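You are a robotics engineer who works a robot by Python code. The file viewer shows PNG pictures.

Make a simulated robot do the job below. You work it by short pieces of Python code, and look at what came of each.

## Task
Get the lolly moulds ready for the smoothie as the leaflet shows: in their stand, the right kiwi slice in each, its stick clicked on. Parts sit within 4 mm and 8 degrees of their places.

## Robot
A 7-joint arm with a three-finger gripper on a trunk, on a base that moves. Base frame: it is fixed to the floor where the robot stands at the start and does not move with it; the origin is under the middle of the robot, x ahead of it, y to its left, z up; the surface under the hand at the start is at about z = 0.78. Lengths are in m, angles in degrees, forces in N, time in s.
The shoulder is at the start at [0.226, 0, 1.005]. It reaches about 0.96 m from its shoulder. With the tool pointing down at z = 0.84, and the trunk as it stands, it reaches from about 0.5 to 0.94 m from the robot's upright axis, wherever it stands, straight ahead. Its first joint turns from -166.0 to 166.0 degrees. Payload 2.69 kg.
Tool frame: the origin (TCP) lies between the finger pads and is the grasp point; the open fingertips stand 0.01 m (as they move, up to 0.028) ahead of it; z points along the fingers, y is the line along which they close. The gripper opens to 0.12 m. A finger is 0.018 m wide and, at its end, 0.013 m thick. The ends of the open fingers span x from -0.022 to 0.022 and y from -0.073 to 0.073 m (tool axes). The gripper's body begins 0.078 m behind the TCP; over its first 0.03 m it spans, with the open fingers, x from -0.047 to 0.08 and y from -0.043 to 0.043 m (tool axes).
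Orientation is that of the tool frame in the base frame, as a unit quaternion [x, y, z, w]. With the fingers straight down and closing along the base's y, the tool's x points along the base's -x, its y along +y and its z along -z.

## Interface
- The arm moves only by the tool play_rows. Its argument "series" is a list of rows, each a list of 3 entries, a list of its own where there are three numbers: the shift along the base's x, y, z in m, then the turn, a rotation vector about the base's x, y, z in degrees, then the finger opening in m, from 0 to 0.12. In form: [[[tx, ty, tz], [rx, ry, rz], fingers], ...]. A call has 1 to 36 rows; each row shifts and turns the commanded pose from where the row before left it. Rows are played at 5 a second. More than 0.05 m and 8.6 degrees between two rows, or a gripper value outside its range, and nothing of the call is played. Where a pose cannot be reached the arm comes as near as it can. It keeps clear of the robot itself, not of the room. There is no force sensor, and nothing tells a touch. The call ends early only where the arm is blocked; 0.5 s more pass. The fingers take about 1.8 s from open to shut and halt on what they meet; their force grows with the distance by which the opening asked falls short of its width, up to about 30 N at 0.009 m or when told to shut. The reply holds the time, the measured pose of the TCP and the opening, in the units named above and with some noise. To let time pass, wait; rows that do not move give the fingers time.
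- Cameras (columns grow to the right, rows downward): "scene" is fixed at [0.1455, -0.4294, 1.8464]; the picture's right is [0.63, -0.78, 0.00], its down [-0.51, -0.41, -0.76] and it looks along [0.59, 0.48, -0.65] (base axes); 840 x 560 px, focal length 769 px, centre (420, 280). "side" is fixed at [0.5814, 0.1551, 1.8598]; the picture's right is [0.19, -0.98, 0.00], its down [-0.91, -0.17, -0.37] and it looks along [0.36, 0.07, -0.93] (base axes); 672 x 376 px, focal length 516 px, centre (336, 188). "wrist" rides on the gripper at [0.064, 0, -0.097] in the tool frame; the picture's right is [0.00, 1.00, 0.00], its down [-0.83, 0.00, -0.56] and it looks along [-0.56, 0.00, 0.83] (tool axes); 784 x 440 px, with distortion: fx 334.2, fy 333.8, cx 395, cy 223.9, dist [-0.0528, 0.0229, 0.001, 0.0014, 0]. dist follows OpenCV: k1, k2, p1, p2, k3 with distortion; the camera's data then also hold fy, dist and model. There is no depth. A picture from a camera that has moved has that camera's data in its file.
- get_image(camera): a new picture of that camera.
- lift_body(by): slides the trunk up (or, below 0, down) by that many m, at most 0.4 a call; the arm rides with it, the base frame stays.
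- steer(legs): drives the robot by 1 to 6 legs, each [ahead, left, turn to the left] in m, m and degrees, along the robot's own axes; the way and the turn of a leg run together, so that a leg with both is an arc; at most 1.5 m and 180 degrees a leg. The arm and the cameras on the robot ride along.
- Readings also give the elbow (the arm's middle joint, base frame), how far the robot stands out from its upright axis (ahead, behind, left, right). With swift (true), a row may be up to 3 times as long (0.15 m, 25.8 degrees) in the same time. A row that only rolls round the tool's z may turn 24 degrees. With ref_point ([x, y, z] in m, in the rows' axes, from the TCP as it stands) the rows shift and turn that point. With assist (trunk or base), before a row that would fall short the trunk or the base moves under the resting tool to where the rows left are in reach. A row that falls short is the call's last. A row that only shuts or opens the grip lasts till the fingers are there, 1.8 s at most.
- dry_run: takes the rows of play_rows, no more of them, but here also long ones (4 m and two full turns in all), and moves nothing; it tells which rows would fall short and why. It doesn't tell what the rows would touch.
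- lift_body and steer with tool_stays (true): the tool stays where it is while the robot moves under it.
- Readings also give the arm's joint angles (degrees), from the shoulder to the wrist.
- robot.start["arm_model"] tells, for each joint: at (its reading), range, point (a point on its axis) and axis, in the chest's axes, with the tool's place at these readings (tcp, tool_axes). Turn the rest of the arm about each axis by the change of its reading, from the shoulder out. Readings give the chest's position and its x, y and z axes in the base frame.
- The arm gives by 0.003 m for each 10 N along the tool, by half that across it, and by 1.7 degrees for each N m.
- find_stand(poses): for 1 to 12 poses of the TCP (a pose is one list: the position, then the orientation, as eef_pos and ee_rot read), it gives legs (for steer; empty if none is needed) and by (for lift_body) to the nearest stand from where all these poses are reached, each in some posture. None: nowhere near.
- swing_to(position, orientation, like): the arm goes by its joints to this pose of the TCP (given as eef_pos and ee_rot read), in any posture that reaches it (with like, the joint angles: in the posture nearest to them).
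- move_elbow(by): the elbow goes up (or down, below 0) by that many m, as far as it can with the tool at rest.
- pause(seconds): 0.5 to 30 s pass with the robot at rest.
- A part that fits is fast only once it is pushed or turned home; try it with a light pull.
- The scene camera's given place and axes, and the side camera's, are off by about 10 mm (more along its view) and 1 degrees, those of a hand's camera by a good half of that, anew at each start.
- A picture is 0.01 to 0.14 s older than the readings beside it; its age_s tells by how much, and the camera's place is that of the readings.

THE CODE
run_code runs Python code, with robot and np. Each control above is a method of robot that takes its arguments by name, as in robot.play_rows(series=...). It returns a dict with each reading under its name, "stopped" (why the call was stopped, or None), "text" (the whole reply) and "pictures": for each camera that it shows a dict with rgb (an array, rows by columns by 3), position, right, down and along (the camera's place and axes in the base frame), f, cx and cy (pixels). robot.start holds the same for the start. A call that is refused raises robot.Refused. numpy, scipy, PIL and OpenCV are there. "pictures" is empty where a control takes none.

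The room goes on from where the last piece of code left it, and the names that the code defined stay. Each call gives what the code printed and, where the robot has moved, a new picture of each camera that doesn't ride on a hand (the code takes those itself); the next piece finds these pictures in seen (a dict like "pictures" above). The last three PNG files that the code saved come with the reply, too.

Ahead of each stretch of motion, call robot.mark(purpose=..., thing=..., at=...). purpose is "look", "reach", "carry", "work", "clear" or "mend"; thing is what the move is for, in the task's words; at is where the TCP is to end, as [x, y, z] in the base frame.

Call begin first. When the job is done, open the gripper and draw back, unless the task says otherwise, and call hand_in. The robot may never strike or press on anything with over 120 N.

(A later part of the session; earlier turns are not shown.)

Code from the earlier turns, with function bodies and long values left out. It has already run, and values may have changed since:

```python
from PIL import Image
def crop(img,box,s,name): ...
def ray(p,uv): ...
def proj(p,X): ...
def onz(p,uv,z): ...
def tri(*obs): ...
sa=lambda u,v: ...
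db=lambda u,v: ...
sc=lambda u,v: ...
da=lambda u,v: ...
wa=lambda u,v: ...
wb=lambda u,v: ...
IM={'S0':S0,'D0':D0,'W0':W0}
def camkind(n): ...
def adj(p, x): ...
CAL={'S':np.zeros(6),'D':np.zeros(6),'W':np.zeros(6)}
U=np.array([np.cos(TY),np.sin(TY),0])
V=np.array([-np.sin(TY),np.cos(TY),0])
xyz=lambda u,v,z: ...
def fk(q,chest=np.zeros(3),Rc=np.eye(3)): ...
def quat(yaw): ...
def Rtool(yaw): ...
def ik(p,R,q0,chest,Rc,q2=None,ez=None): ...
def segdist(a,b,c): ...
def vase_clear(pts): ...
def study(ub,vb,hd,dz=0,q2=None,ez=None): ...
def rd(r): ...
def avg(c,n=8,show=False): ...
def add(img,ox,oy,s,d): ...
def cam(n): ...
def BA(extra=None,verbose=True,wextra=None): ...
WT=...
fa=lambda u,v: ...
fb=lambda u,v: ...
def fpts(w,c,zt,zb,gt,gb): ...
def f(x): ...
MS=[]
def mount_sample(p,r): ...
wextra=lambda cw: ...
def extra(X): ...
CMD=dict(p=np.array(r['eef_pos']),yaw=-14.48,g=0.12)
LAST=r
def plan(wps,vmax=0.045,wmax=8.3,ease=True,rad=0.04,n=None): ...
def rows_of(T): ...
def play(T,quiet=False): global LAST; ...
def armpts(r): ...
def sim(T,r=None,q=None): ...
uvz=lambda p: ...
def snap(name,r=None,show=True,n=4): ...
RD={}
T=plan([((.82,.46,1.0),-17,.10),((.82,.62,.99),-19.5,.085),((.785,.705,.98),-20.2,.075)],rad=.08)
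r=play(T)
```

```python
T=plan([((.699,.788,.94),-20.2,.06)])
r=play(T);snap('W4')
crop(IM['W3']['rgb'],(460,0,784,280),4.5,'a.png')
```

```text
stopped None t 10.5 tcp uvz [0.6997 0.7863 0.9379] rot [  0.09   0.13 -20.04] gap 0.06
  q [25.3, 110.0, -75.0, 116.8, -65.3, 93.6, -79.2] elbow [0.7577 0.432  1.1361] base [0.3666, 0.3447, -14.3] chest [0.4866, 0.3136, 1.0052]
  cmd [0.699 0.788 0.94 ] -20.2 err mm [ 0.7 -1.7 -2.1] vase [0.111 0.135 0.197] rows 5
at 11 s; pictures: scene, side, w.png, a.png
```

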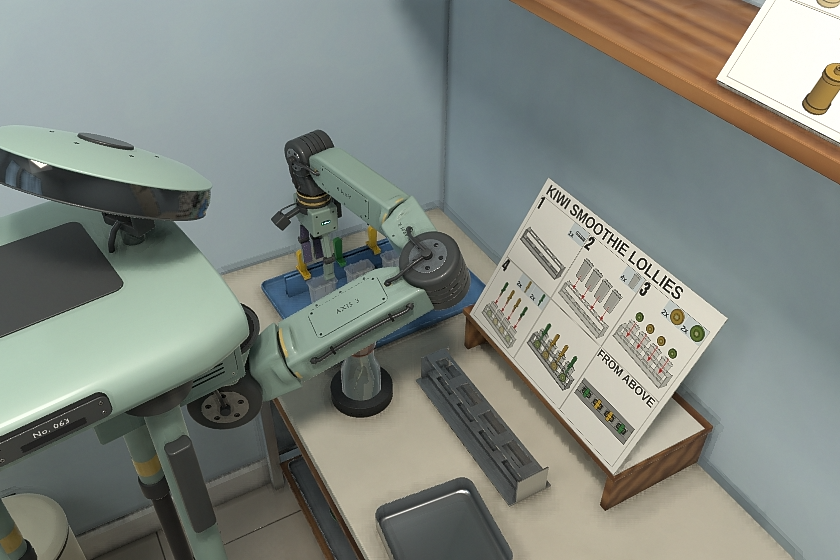

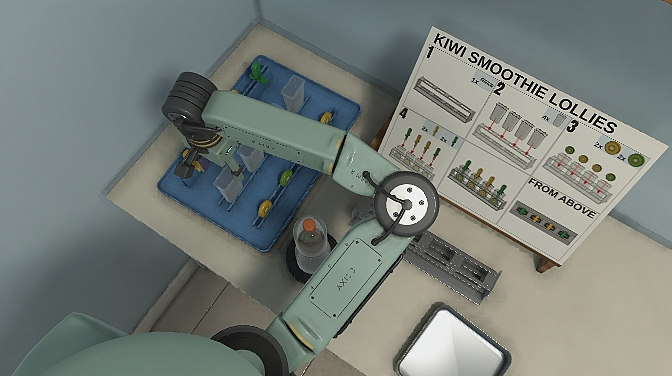

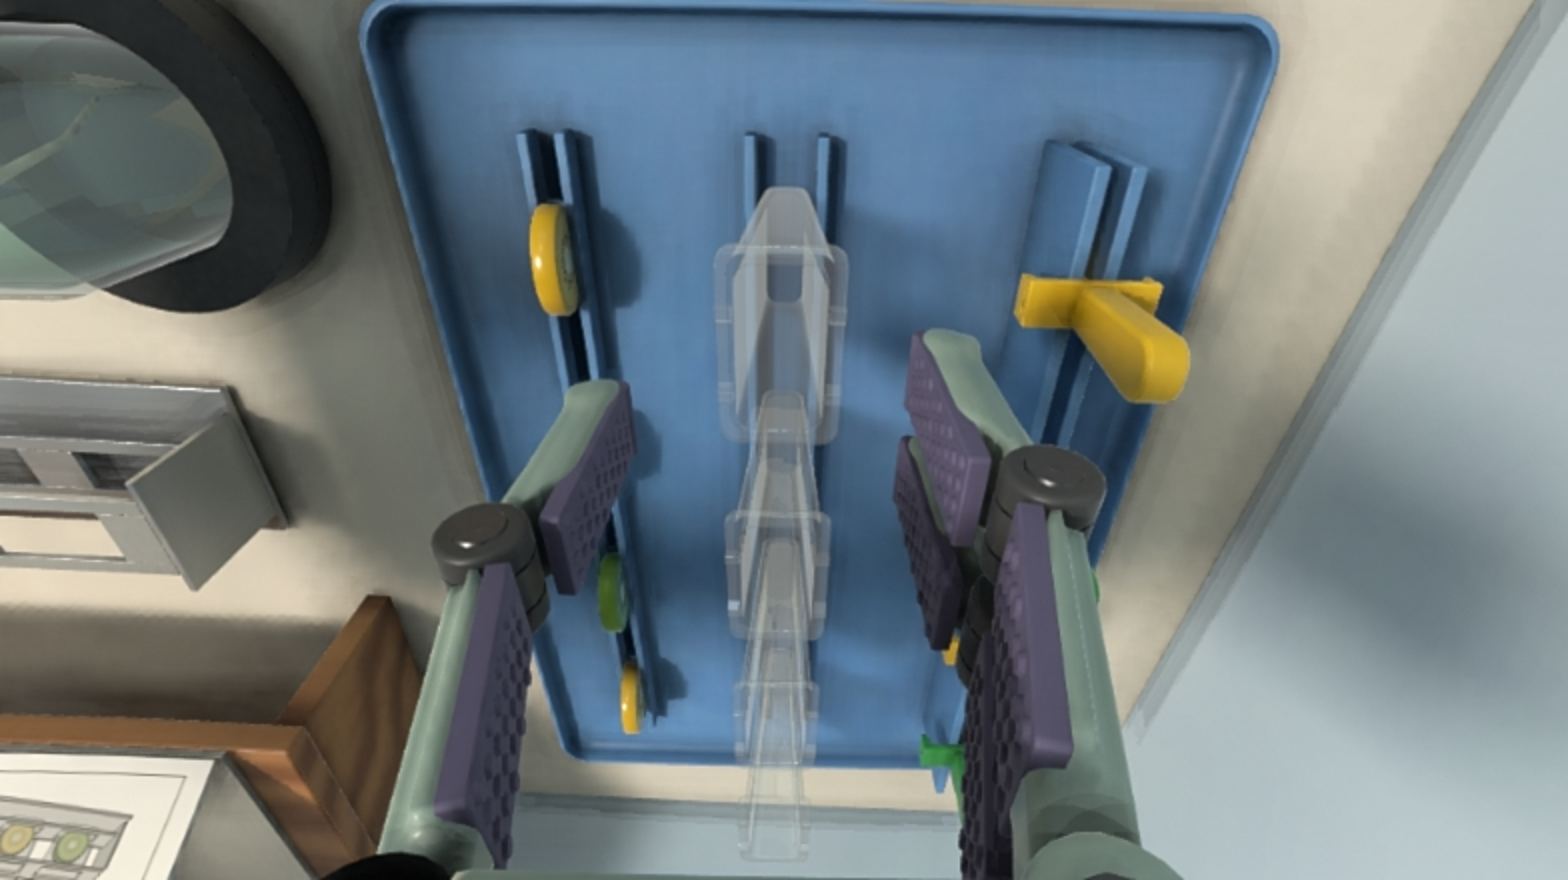

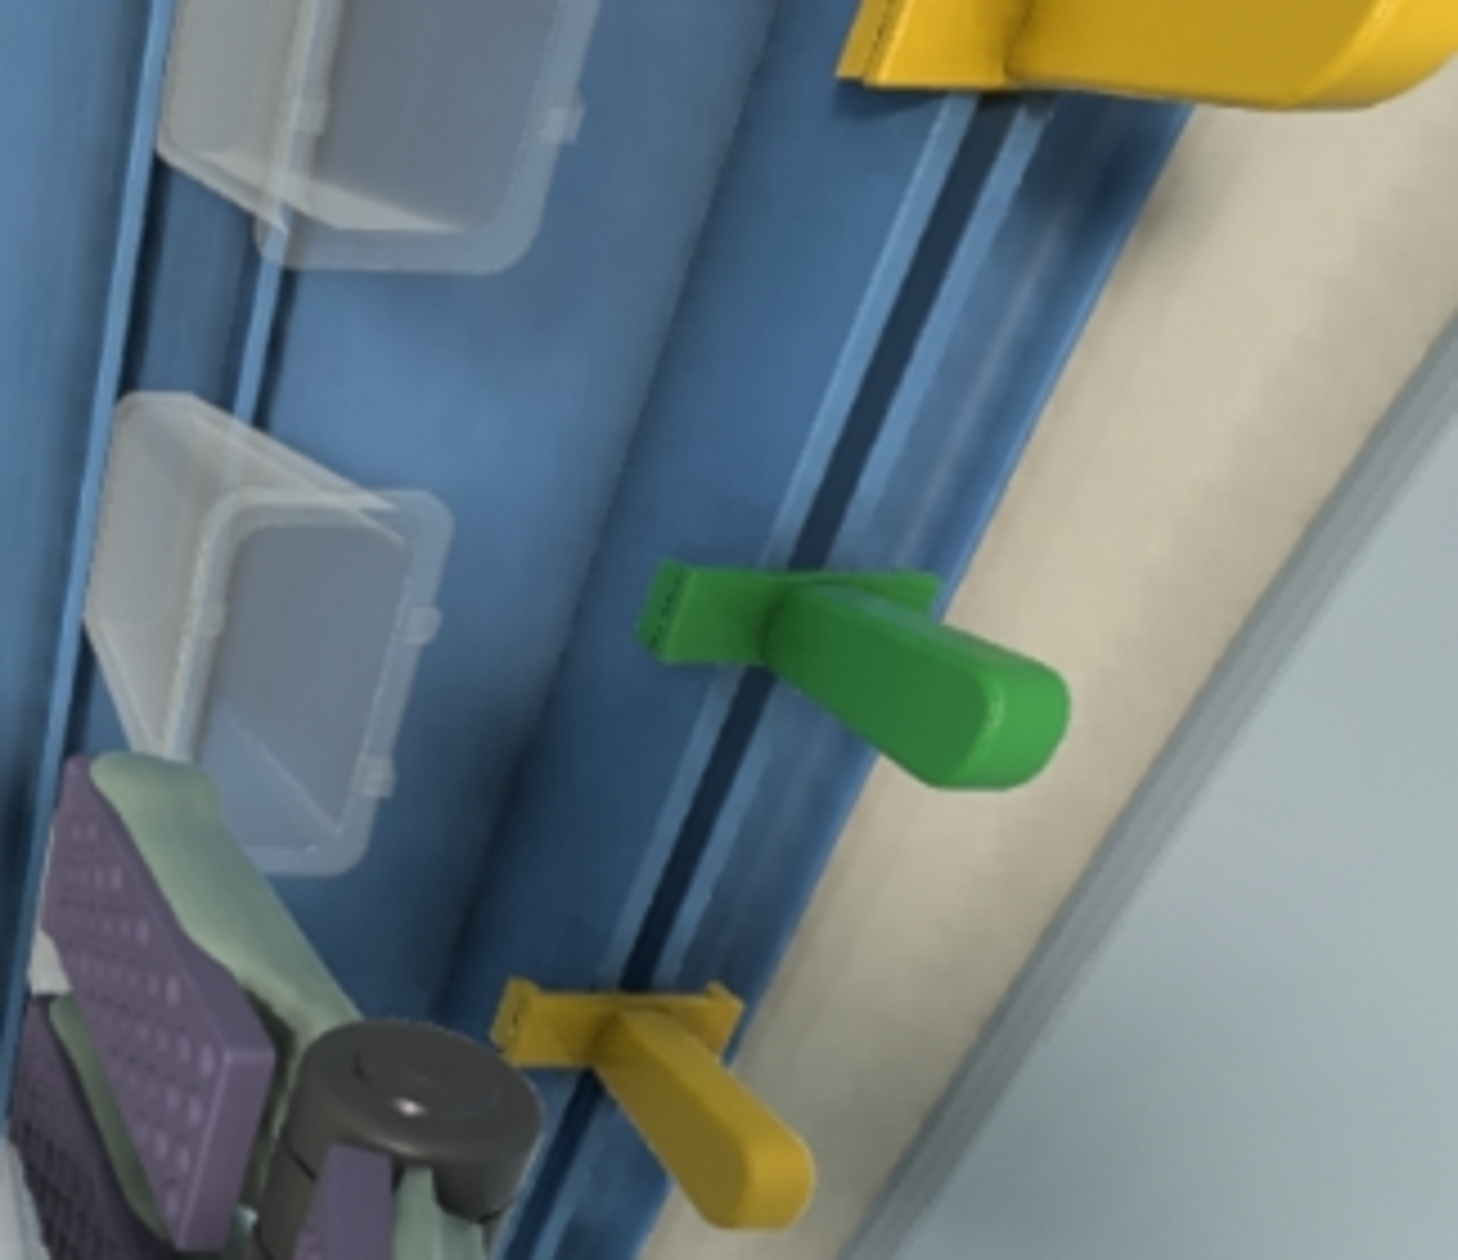

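```python
crop(IM['W4']['rgb'],(340,55,440,235),7,'a.png')
crop(IM['W4']['rgb'],(340,240,440,440),6.5,'b.png')
crop(IM['W4']['rgb'],(490,55,610,215),8,'c.png')
```

```text
at 11 s; pictures: a.png, b.png, c.png
```

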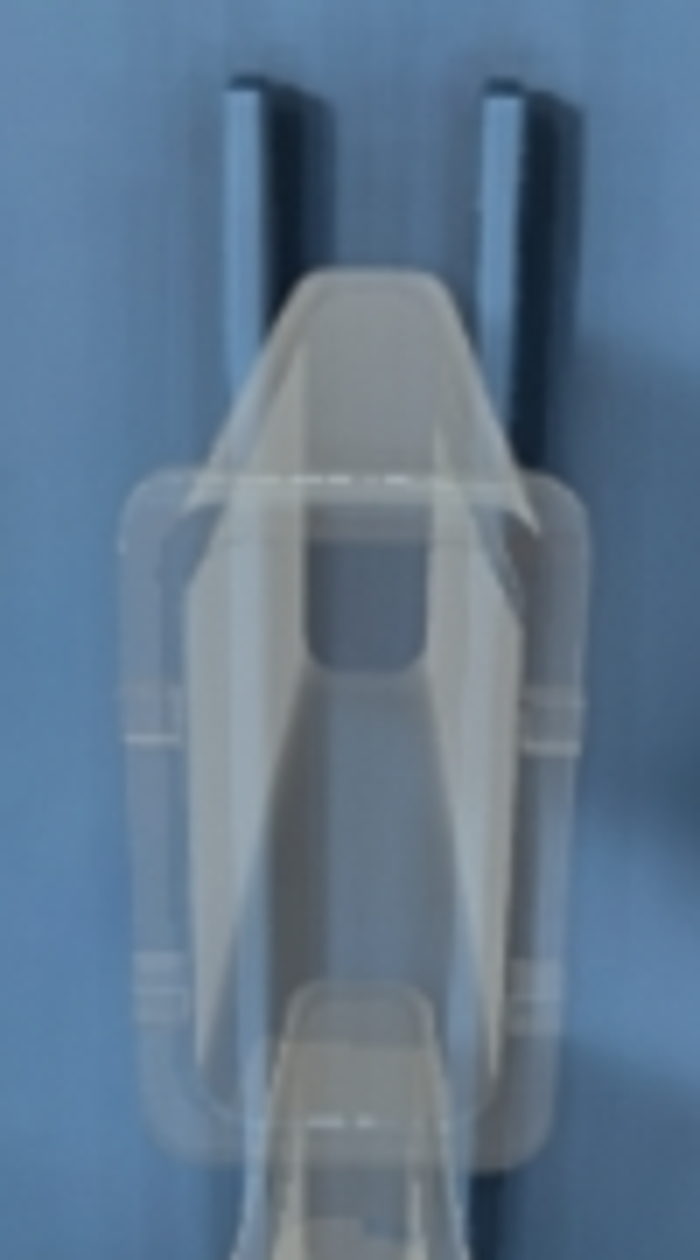

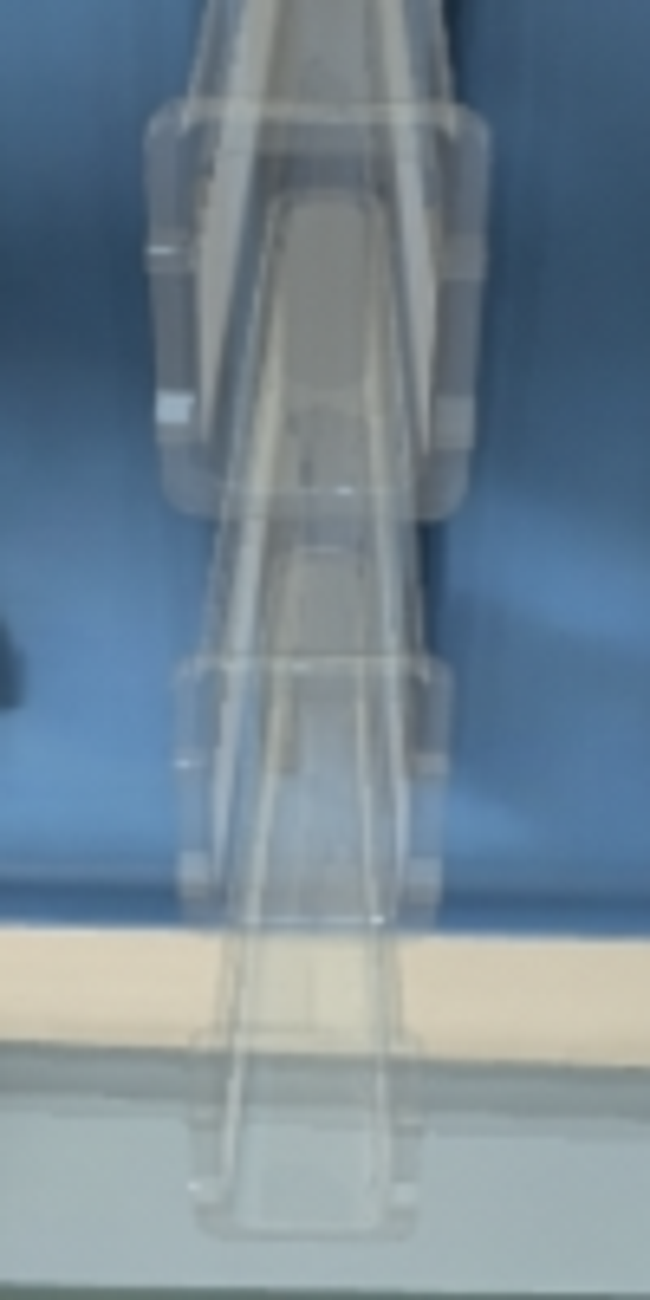

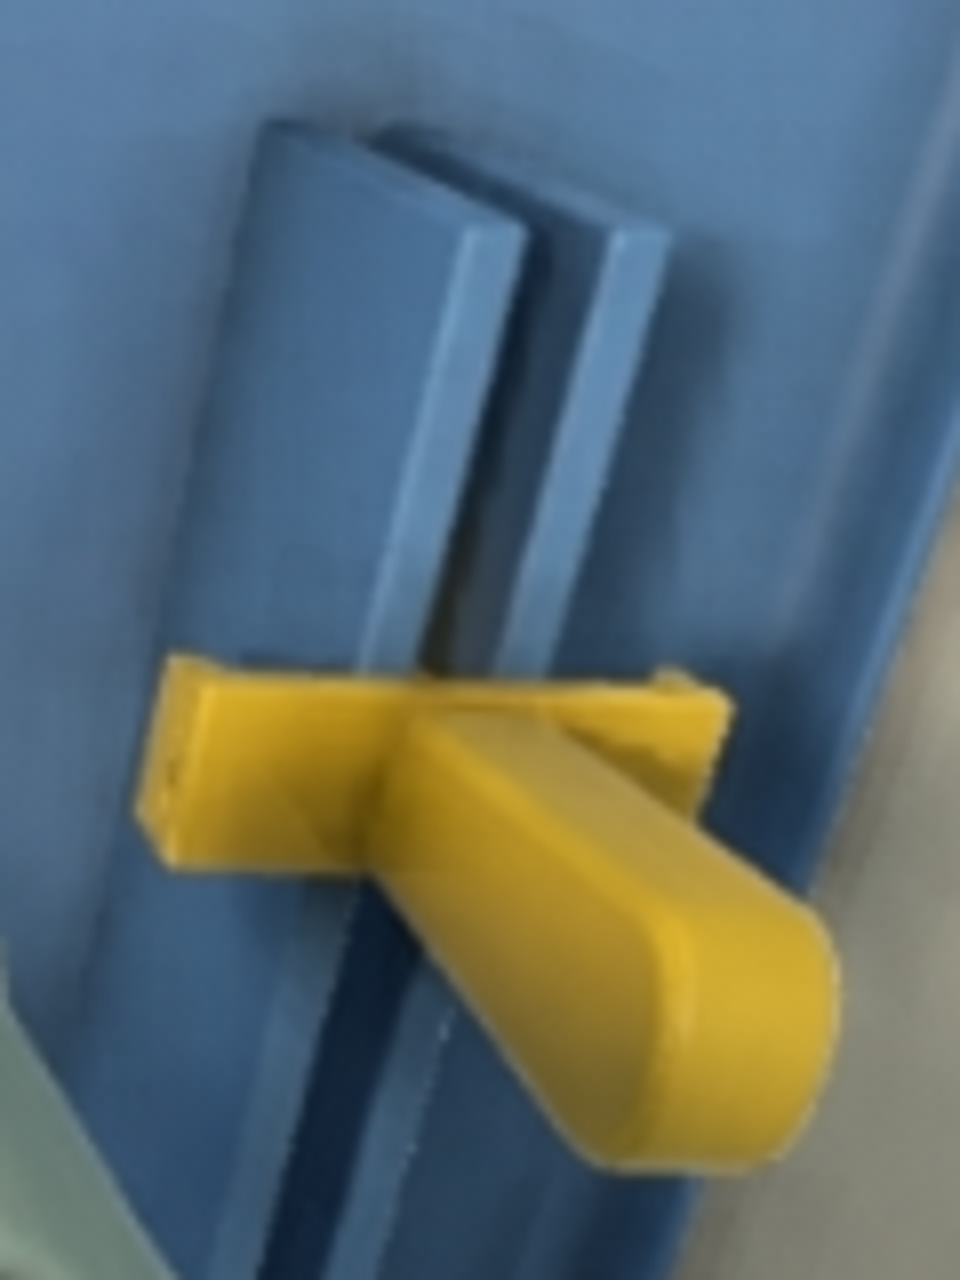

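```python
crop(IM['W4']['rgb'],(0,170,220,400),5.5,'a.png')
crop(IM['W3']['rgb'],(0,70,240,300),5.5,'b.png')
a=Image.fromarray(IM['W3']['rgb']).crop((370,0,430,300)).resize((270,1350),Image.BICUBIC);b=Image.fromarray(IM['W4']['rgb']).crop((245,60,345,380)).resize((450,1440),Image.BICUBIC)
im=Image.new('RGB',(750,1440));im.paste(a,(0,0));im.paste(b,(300,0));im.save('c.png')
```

```text
at 11 s; pictures: a.png, b.png, c.png
```

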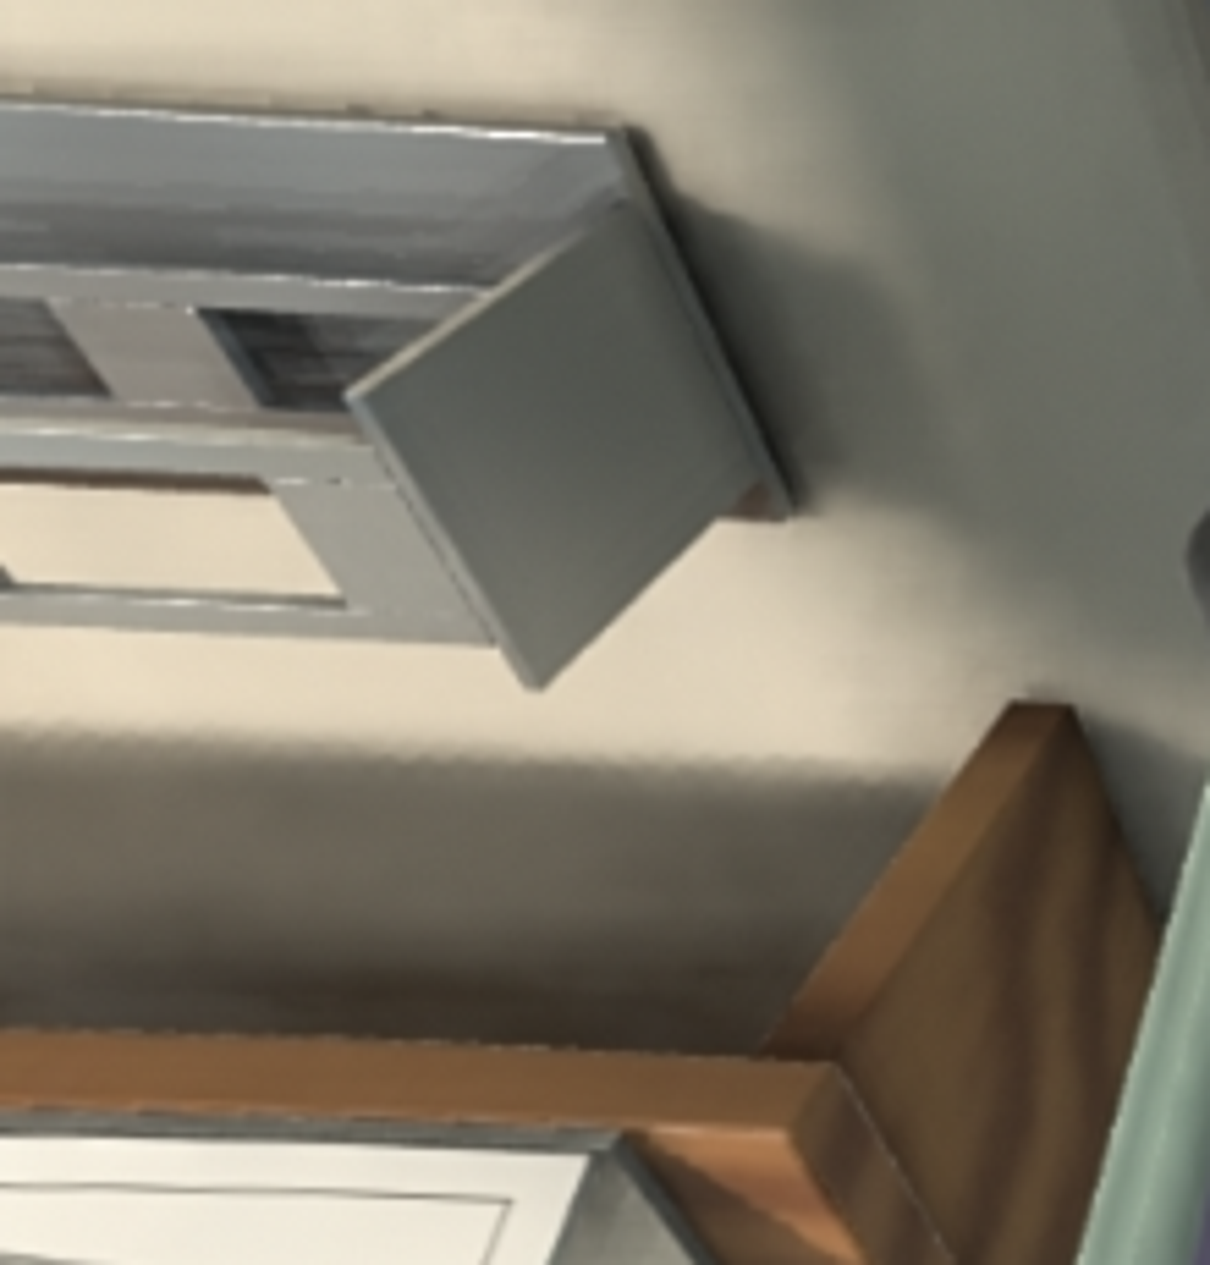

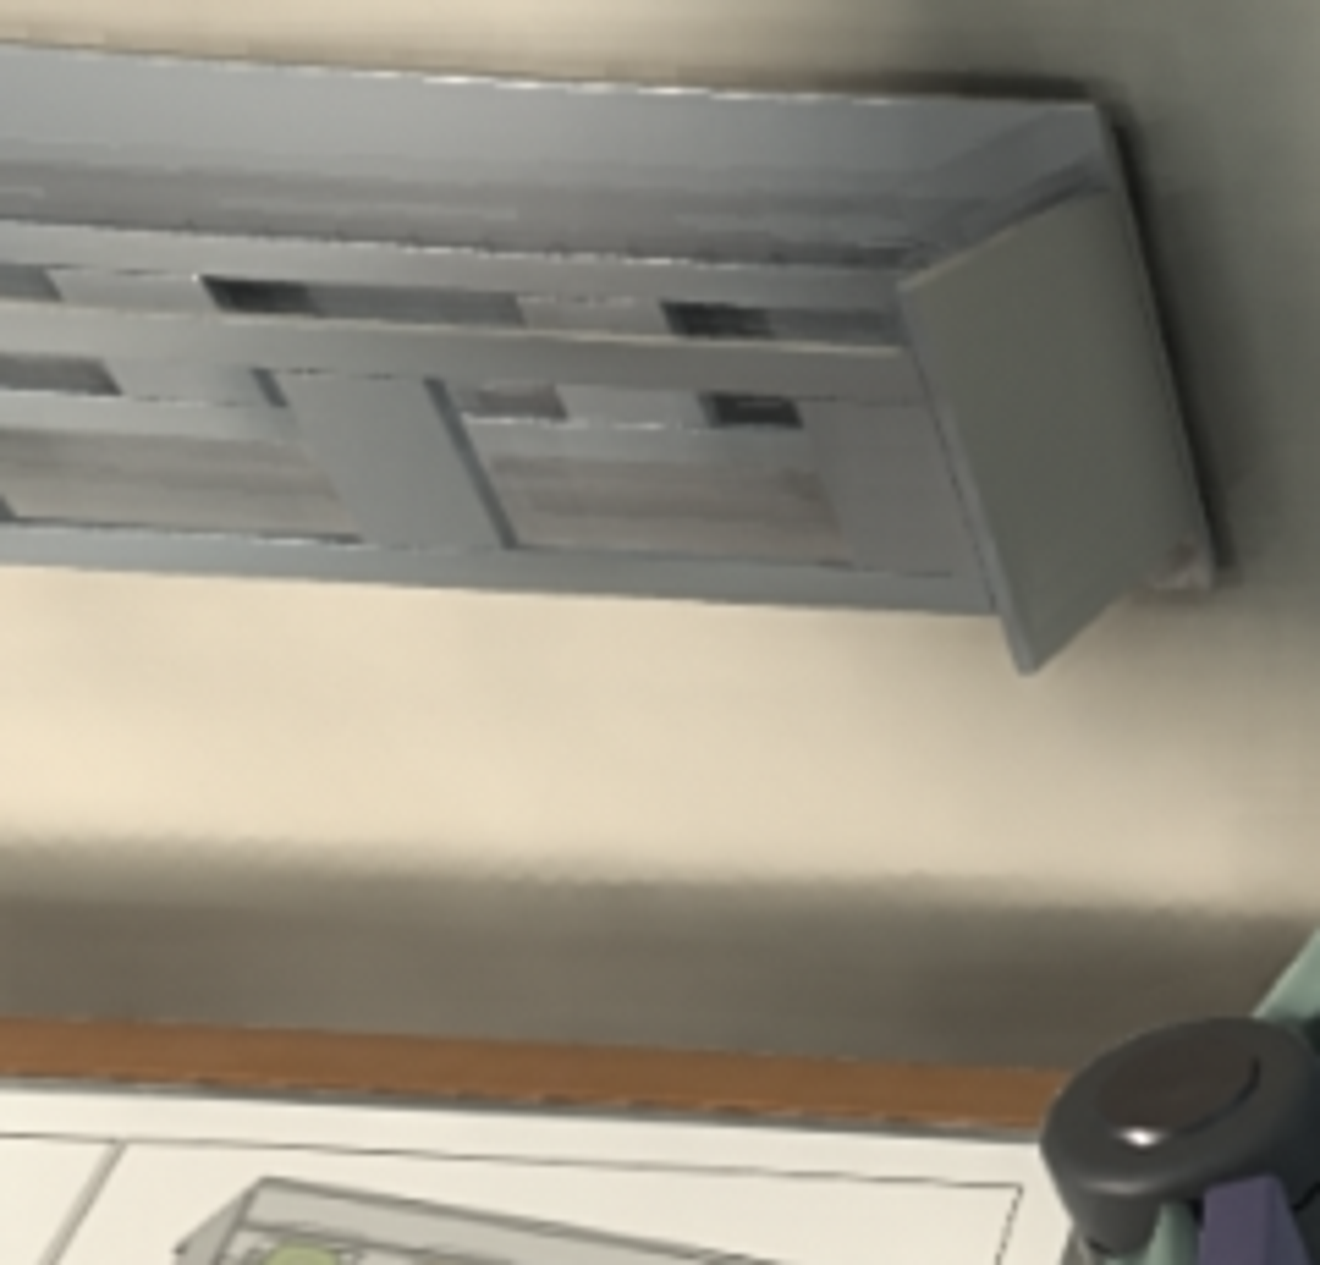

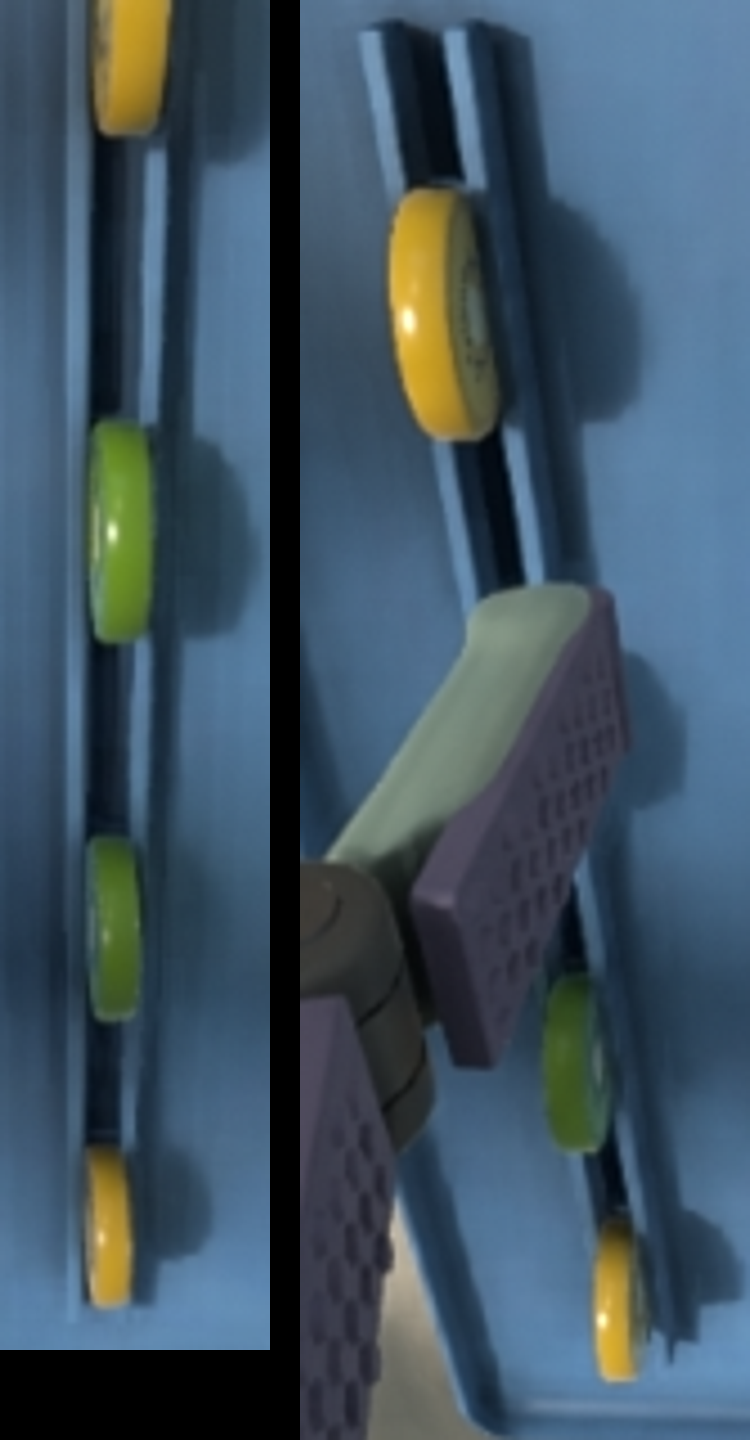

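```python
add('W4',0,170,5.5,dict(st_baseNL=(608,136),st_topNL=(356,397),st_topFL=(541,686),st_baseFL=(785,520),h0NL=(266,481),h0FL=(347,605),leafBL=(592,1152),l0NR=(195,309),l1NL=(48,301),lfBL=(513,1201)))
add('W3',0,70,5.5,dict(st_baseNL=(1093,104),st_topNL=(912,289),st_topFL=(1033,668),st_baseFL=(1208,587),h0NR=(423,378),h0FR=(503,549),h1NL=(273,371),h1FL=(364,543),l0NR=(660,303),l1NL=(514,295),l1NR=(201,277),lfBL=(1022,1187)))
add('W2',370,160,8,dict(l0NR=(731,391)))
add('W3',370,0,4.5,dict(sl1=(122,531),sl2=(116,930),sl3=(110,1227)))
add('W4',245-300/4.5,60,4.5,dict(sl0=(445,314),sl2=(578,1062),sl3=(620,1301),railS_a=(373,33)))
add('W4',340,55,7,dict(railM_a=(243,93),lug0LF=(535,1000),lug0RF=(160,995)))
add('W4',340,240,6.5,dict(lug1RN=(172,250),lug1LN=(462,255),lug1LF=(452,420)))
add('W3',460,0,4.5,dict(lug1LN=(422,622),lug1LF=(378,778),lug0LF=(563,120),lug0RF=(310,113),lug1RN=(207,617),k0barRF=(875,87)))
add('W4',490,55,8,dict(k0barRF=(172,866),railK_a=(645,230)))
m=np.mean(MS,0);WT.update(position=m[0],right=m[1],down=m[2],along=m[3]);print(np.array(MS)[:,0])
X=BA(extra,['h0','h3','foot','lug','sl','k0','rail','st_'],wextra)
print(adj(WT,CAL['W'])['position'])
```

```text
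[[ 0.0623 -0.0015 -0.0977]
 [ 0.0628 -0.0002 -0.0968]
 [ 0.0624 -0.0002 -0.0967]
 [ 0.0627 -0.0005 -0.0972]
 [ 0.0621  0.0005 -0.0981]]
S [ 0.01   -0.0043 -0.0264] [1.3305 0.4831 0.5233]
D [-0.0014  0.0003 -0.0025] [0.2251 0.1993 0.2778]
W [ 0.0053 -0.0104 -0.0124] [ 0.0392 -0.0699 -0.7514]
W0 [ 0.19 -0.   -0.11] [ 0.08  0.01 -0.15]
W1 [ 0.09 -0.11  0.02] [ 0.03  0.04 -0.02]
W2 [-0.24  0.21  0.05] [-0.11 -0.13  0.05]
W3 [-0.11 -0.03  0.27] [-0.01  0.08 -0.05]
W4 [ 0.1  -0.04 -0.2 ] [-0.   -0.05 -0.  ]
W sd [0.2918 0.3346 0.2747 0.1504 0.0953 0.0811]
sl0 [0.7028 0.706  0.8054] {'S0': 0.3, 'D0': 0.5, 'W0': 0.7, 'W4': 0.3}
sl1 [0.7886 0.7093 0.8052] {'S0': 0.5, 'D0': 0.3, 'W0': 0.6, 'W2': 0.4, 'W1': 0.5, 'W3': 0.4}
sl2 [0.8729 0.7139 0.8049] {'S0': 0.3, 'D0': 0.1, 'W0': 0.1, 'W1': 0.1, 'W3': 0.5, 'W4': 0.9}
sl3 [0.9577 0.7175 0.8052] {'S0': 0.2, 'D0': 0.2, 'W3': 0.3, 'W4': 0.3}
railS_a [0.663  0.6962 0.7945] {'S0': 0.4, 'D0': 0.5, 'W4': 0.2}
railS_b [0.9976 0.7102 0.7947] {'S0': 0.9, 'D0': 0.9}
railM_a [0.6594 0.7741 0.7931] {'S0': 0.3, 'D0': 0.5, 'W4': 0.1}
railM_b [0.9943 0.7893 0.7931] {'S0': 0.1, 'D0': 0.1}
railK_a [0.6532 0.8917 0.8332] {'S0': 0.1, 'D0': 0.4, 'W4': 0.1}
st_baseNL [0.7791 0.5371 0.7835] {'S0': 0.5, 'D0': 0.5, 'W2': 0.5, 'W4': 0.5, 'W3': 0.6}
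st_baseNR [0.7813 0.218  0.7826] {'S0': 0.2, 'D0': 0.2, 'W0': 0.5, 'W2': 0.4, 'W1': 0.0}
st_topFL [0.85   0.5376 0.8392] {'S0': 0.1, 'D0': 0.3, 'W4': 0.1, 'W3': 0.1}
st_topFR [0.8519 0.2192 0.8398] {'S0': 0.1, 'D0': 0.5, 'W0': 0.7, 'W1': 0.6}
st_topNL [0.7916 0.537  0.8395] {'S0': 0.5, 'D0': 0.8, 'W4': 0.4, 'W3': 0.3}
st_topNR [0.792  0.2188 0.8395] {'S0': 0.5, 'D0': 0.3, 'W0': 0.2, 'W2': 0.2, 'W1': 0.5}
st_baseFR [0.8648 0.2191 0.7828] {'S0': 0.1, 'W0': 0.2}
foot [0.9144 0.1384 0.7797] {'S0': 0.2, 'D0': 0.4, 'W0': 0.5, 'W1': 0.5}
h3FR [0.8352 0.2412 0.8394] {'S0': 0.6, 'W0': 2.0, 'D0': 0.3, 'W2': 0.7, 'W1': 0.1}
h3NR [0.809  0.2409 0.8394] {'W2': 0.3, 'W1': 0.3, 'W0': 0.8}
h3NL [0.8095 0.293  0.8392] {'W2': 0.6, 'W1': 0.1, 'W0': 0.4, 'S0': 0.8}
h3FL [0.835  0.2938 0.8394] {'W2': 0.6, 'W1': 0.3, 'W0': 0.2, 'D0': 0.4}
h0NR [0.8088 0.4621 0.8394] {'W2': 0.2, 'S0': 0.8, 'W3': 0.4}
h0NL [0.8085 0.5153 0.8394] {'W2': 0.3, 'S0': 0.4, 'W4': 0.1}
h0FL [0.8337 0.515  0.8395] {'W2': 0.5, 'D0': 1.3, 'W4': 0.1}
h0FR [0.8345 0.4627 0.8397] {'W2': 0.3, 'D0': 0.1, 'S0': 0.5, 'W3': 0.4}
st_baseFL [0.8643 0.5356 0.7818] {'W4': 0.1, 'W3': 0.0}
lug0LF [0.7118 0.8045 0.8784] {'W4': 0.3, 'W3': 0.3}
lug0RF [0.7134 0.7747 0.8784] {'W4': 0.1, 'W3': 0.1}
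lug1RN [0.775  0.7776 0.8774] {'W4': 0.2, 'W3': 0.2}
lug1LN [0.773  0.8072 0.8782] {'W4': 0.2, 'W3': 0.2}
lug1LF [0.7968 0.8083 0.8783] {'W4': 0.0, 'W3': 0.0}
k0barRF [0.7053 0.8691 0.8336] {'W3': 0.4, 'W4': 0.4}
[ 0.078   0.0048 -0.1019]
at 11 s; pictures: none, as the robot has not moved
```

```python
c4=cam('W4');A=lambda u,v,z:uvz(onz(c4,(340+u/7,55+v/7),z));B=lambda u,v,z:uvz(onz(c4,(340+u/6.5,240+v/6.5),z))
for z in (.874,.876):
    print(z,'m0 near',A(355,478,z),'far',A(350,1170,z),'R',A(121,600,z),A(137,1060,z),'L',A(588,600,z),A(561,1060,z),'inner',A(185,850,z),A(512,850,z),A(352,1122,z),A(355,540,z))
print('bottom',A(368,268,.783),A(368,672,.785),A(303,600,.785),A(428,600,.785))
z=.875
print('m1',B(320,103,z),B(315,518,z),B(151,300,z),B(482,300,z))
print('m2',B(315,660,z),B(310,935,z),B(177,800,z),B(445,800,z))
print('m3',B(308,1032,z),B(305,1240,z),B(193,1140,z),B(420,1140,z))
c3=cam('W3');C=lambda u,v,z:uvz(onz(c3,(460+u/4.5,v/4.5),z))
print('W3 m0 far',C(390,270,z),'m1 near',C(330,491,z),'far',C(290,875,z), 'bottom near',C(155,392,.783))
H=[np.mean([uvz(X[f'h{i}{k}']) for k in ('NR','NL','FR','FL')],0) for i in range(4)];print(np.array(H))
for i in range(4): print(i,uvz(X[f'h{i}NL']-X[f'h{i}NR']),uvz(X[f'h{i}FL']-X[f'h{i}NL']))
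print([uvz(X[k]) for k in ('l3NR','l3NL','l2NR','l2NL','l1NR','l1NL','l0NR')])
```

```text
0.874 m0 near [0.6724 0.7876 0.874 ] far [0.7318 0.7907 0.874 ] R [0.6826 0.7709 0.874 ] [0.7221 0.7725 0.874 ] L [0.6803 0.8053 0.874 ] [0.7196 0.8075 0.874 ] inner [0.7027 0.7761 0.874 ] [0.7009 0.8016 0.874 ] [0.7269 0.7906 0.874 ] [0.6769 0.7879 0.874 ]
0.876 m0 near [0.6718 0.7876 0.876 ] far [0.7305 0.7907 0.876 ] R [0.6819 0.7711 0.876 ] [0.7209 0.7726 0.876 ] L [0.6796 0.8051 0.876 ] [0.7184 0.8073 0.876 ] inner [0.7017 0.7762 0.876 ] [0.6999 0.8015 0.876 ] [0.7257 0.7906 0.876 ] [0.6763 0.7879 0.876 ]
bottom [0.6774 0.7874 0.783 ] [0.7217 0.7903 0.785 ] [0.7136 0.7824 0.785 ] [0.7126 0.7965 0.785 ]
m1 [0.7568 0.7917 0.875 ] [0.8176 0.7946 0.875 ] [0.7847 0.7755 0.875 ] [0.7821 0.8101 0.875 ]
m2 [0.8432 0.796  0.875 ] [0.903  0.7985 0.875 ] [0.8733 0.7798 0.875 ] [0.8704 0.8141 0.875 ]
m3 [0.9281 0.7996 0.875 ] [0.9914 0.8024 0.875 ] [0.9608 0.7838 0.875 ] [0.9577 0.8181 0.875 ]
W3 m0 far [0.7297 0.7906 0.875 ] m1 near [0.7572 0.7907 0.875 ] far [0.8155 0.8013 0.875 ] bottom near [0.7628 0.7903 0.783 ]
[[0.8214 0.4888 0.8395]
 [0.8221 0.415  0.8394]
 [0.822  0.341  0.8394]
 [0.8222 0.2673 0.8394]]
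0 [-0.0003  0.0532  0.0001] [ 0.0252 -0.0004  0.0001]
1 [-0.0001  0.0519 -0.0003] [0.0253 0.001  0.0003]
2 [ 0.0003  0.0523 -0.0002] [ 0.0258  0.0009 -0.    ]
3 [ 0.0005  0.0521 -0.0002] [0.0255 0.0008 0.0002]
[array([0.812 , 0.2425, 0.7957]), array([0.8119, 0.2918, 0.7956]), array([0.8117, 0.3161, 0.7957]), array([0.8114, 0.3652, 0.7956]), array([0.8114, 0.3901, 0.7957]), array([0.8114, 0.4399, 0.7955]), array([0.8112, 0.4638, 0.7957])]
at 11 s; pictures: none, as the robot has not moved
```

```python
TYAW=-20.3; SYAW=-112.8
M=[np.array(a) for a in [(.7013,.7891),(.7866,.7931),(.872,.7972),(.958,.801)]]
def hold(g,n=1): 
    return np.array([np.r_[CMD['p'],CMD['yaw'],g]]*n)
robot.mark(purpose='reach',thing='lolly mould',at=[float(a) for a in xyz(*M[0],.876)])
T=plan([((M[0][0]-.0007,M[0][1]+.0012,.8775),TYAW,.05)],vmax=.03)
r=play(T)
r=play(hold(.028));snap('W5')
```

```text
stopped None t 12.2 tcp uvz [0.7023 0.7906 0.8763] rot [ -0.25   0.07 -20.15] gap 0.0502
  q [24.3, 106.1, -82.1, 120.0, -72.1, 88.8, -77.7] elbow [0.7633 0.435  1.1097] base [0.3667, 0.3447, -14.3] chest [0.4866, 0.3136, 1.0052]
  cmd [0.7006 0.7903 0.8775] -20.3 err mm [ 1.7  0.3 -1.2] vase [0.097 0.102 0.201] rows 4
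stopped None t 12.9 tcp uvz [0.7023 0.7906 0.8763] rot [ -0.25   0.07 -20.15] gap 0.033
  q [24.3, 106.1, -82.1, 120.0, -72.1, 88.8, -77.7] elbow [0.7633 0.435  1.1097] base [0.3667, 0.3447, -14.3] chest [0.4867, 0.3136, 1.0052]
  cmd [0.7006 0.7903 0.8775] -20.3 err mm [ 1.7  0.3 -1.2] vase [0.097 0.102 0.201] rows 1
at 13 s; pictures: scene, side, w.png
```

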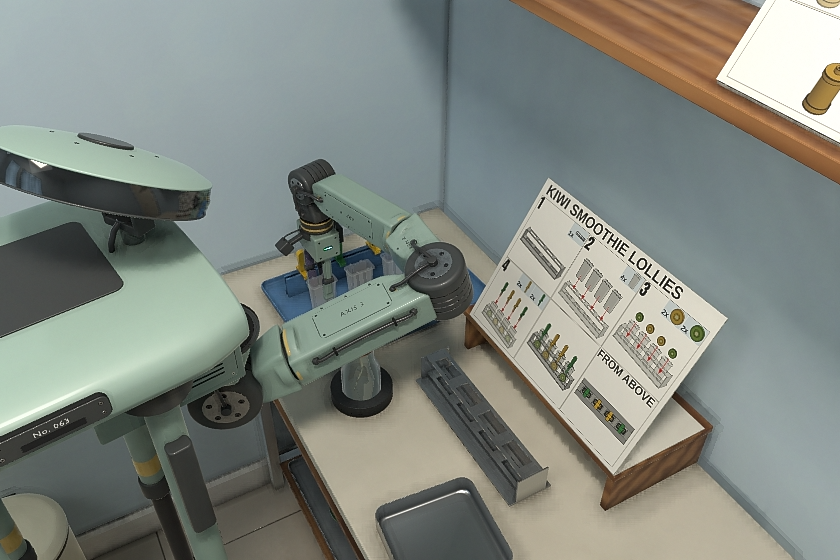

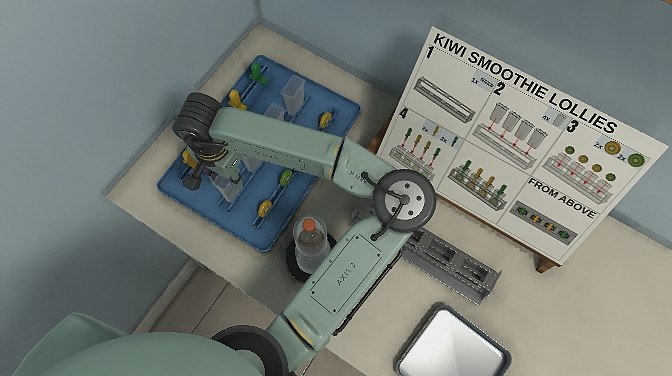

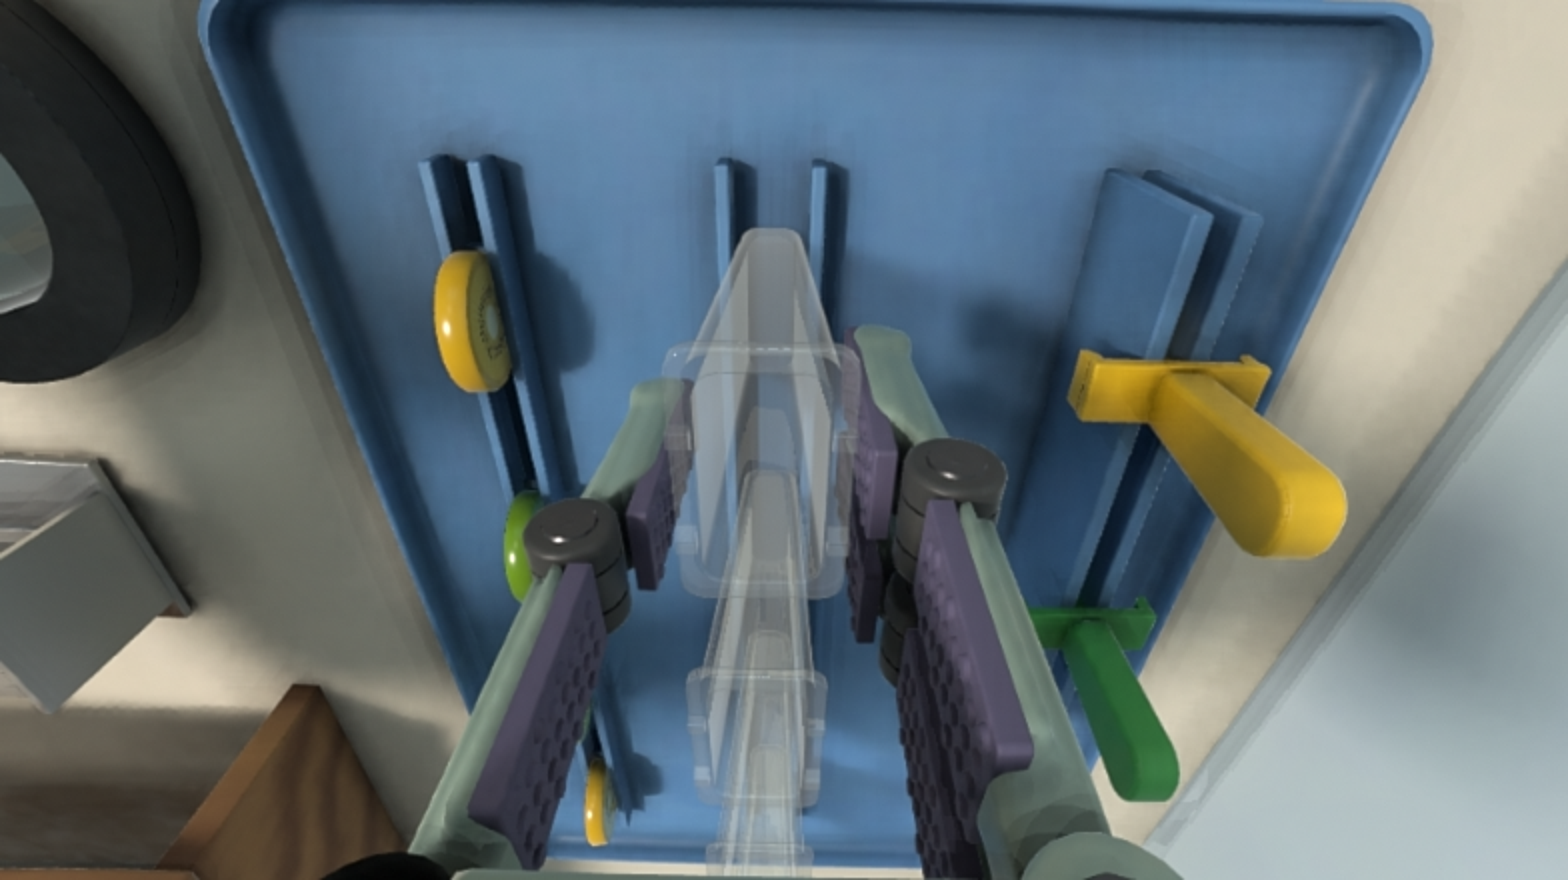

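```python
robot.mark(purpose='carry',thing='lolly mould',at=[float(a) for a in xyz(.822,.2673,.877)])
g=.028
T=plan([((CMD['p']@U,CMD['p']@V,.985),TYAW,g),((.822,.66,.99),-52,g),((.822,.29,.98),SYAW,g),((.821,.2675,.948),SYAW,g)],rad=.05)
print(robot.dry_run(series=rows_of(T))['text'])
r=play(T);snap('W6')
```

```text
every row is in reach
stopped None t 16.8 tcp uvz [0.8208 0.2673 0.9464] rot [  -0.19    0.13 -112.43] gap 0.033
  q [94.1, 105.7, -75.1, 105.7, -70.4, 99.6, -66.4] elbow [0.4857 0.1561 1.1115] base [0.3666, 0.3447, -14.3] chest [0.4867, 0.3137, 1.0048]
  cmd [0.821  0.2675 0.948 ] -112.8 err mm [-0.2 -0.2 -1.6] vase [0.224 0.332 0.289] rows 17
at 17 s; pictures: scene, side, w.png
```

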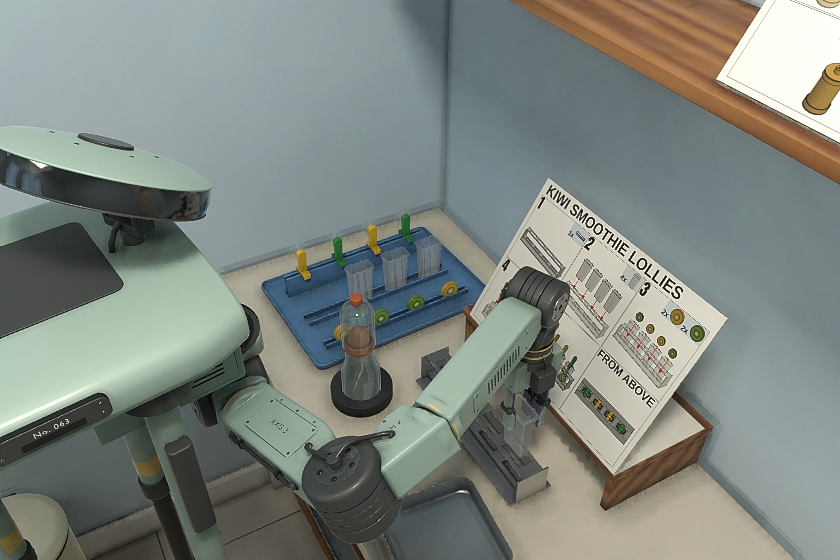

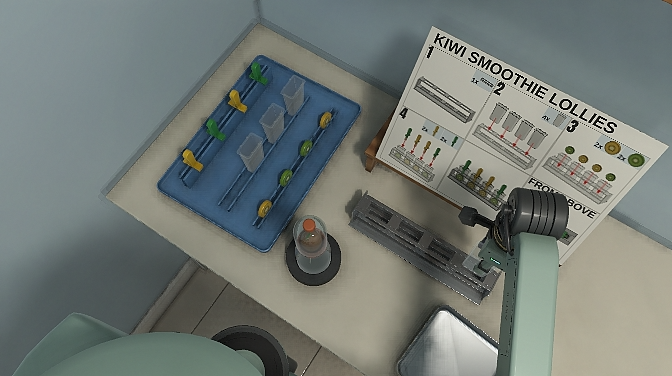

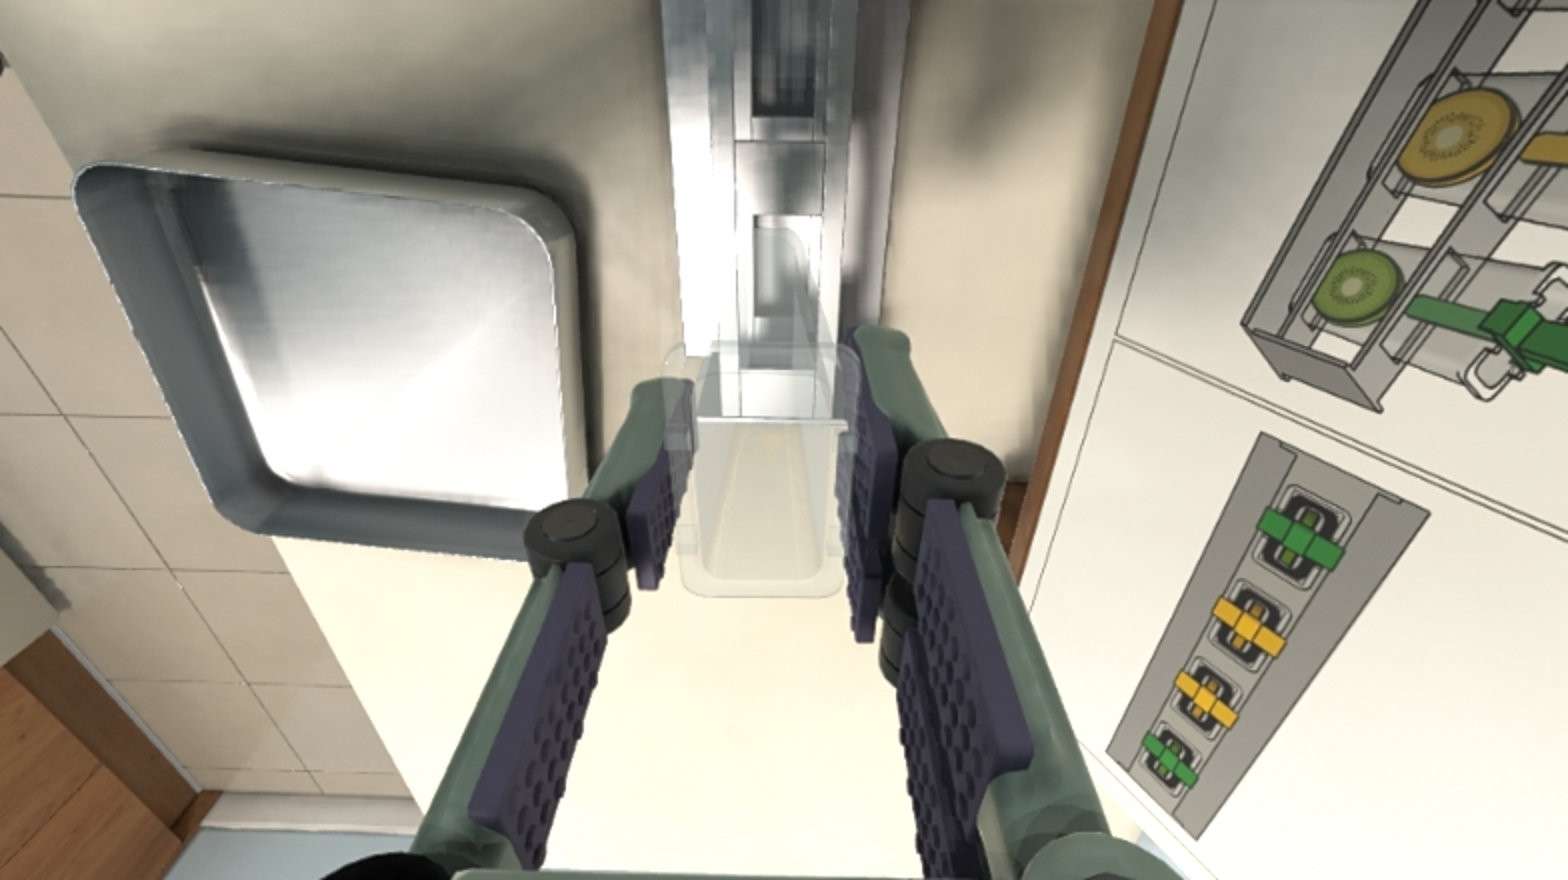

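```python
crop(IM['W6']['rgb'],(325,40,465,225),8,'a.png')
crop(IM['W5']['rgb'],(325,100,445,310),6.5,'b.png')
c6=cam('W6')
for k in ['h3NL','h3FL','h3NR','h3FR','h2NR','h2FR','l3NL','l3NR','l2NR','st_topNR','st_topFR']: print(k,((proj(c6,X[k])[0]-[325,40])*8).round())
```

```text
h3NL [342. 551.]
h3FL [675. 549.]
h3NR [ 349. 1157.]
h3FR [ 650. 1161.]
h2NR [329. 254.]
h2FR [681. 255.]
l3NL [407. 440.]
l3NR [412. 946.]
l2NR [403. 150.]
st_topNR [ 170. 1369.]
st_topFR [ 822. 1382.]
at 17 s; pictures: a.png, b.png
```

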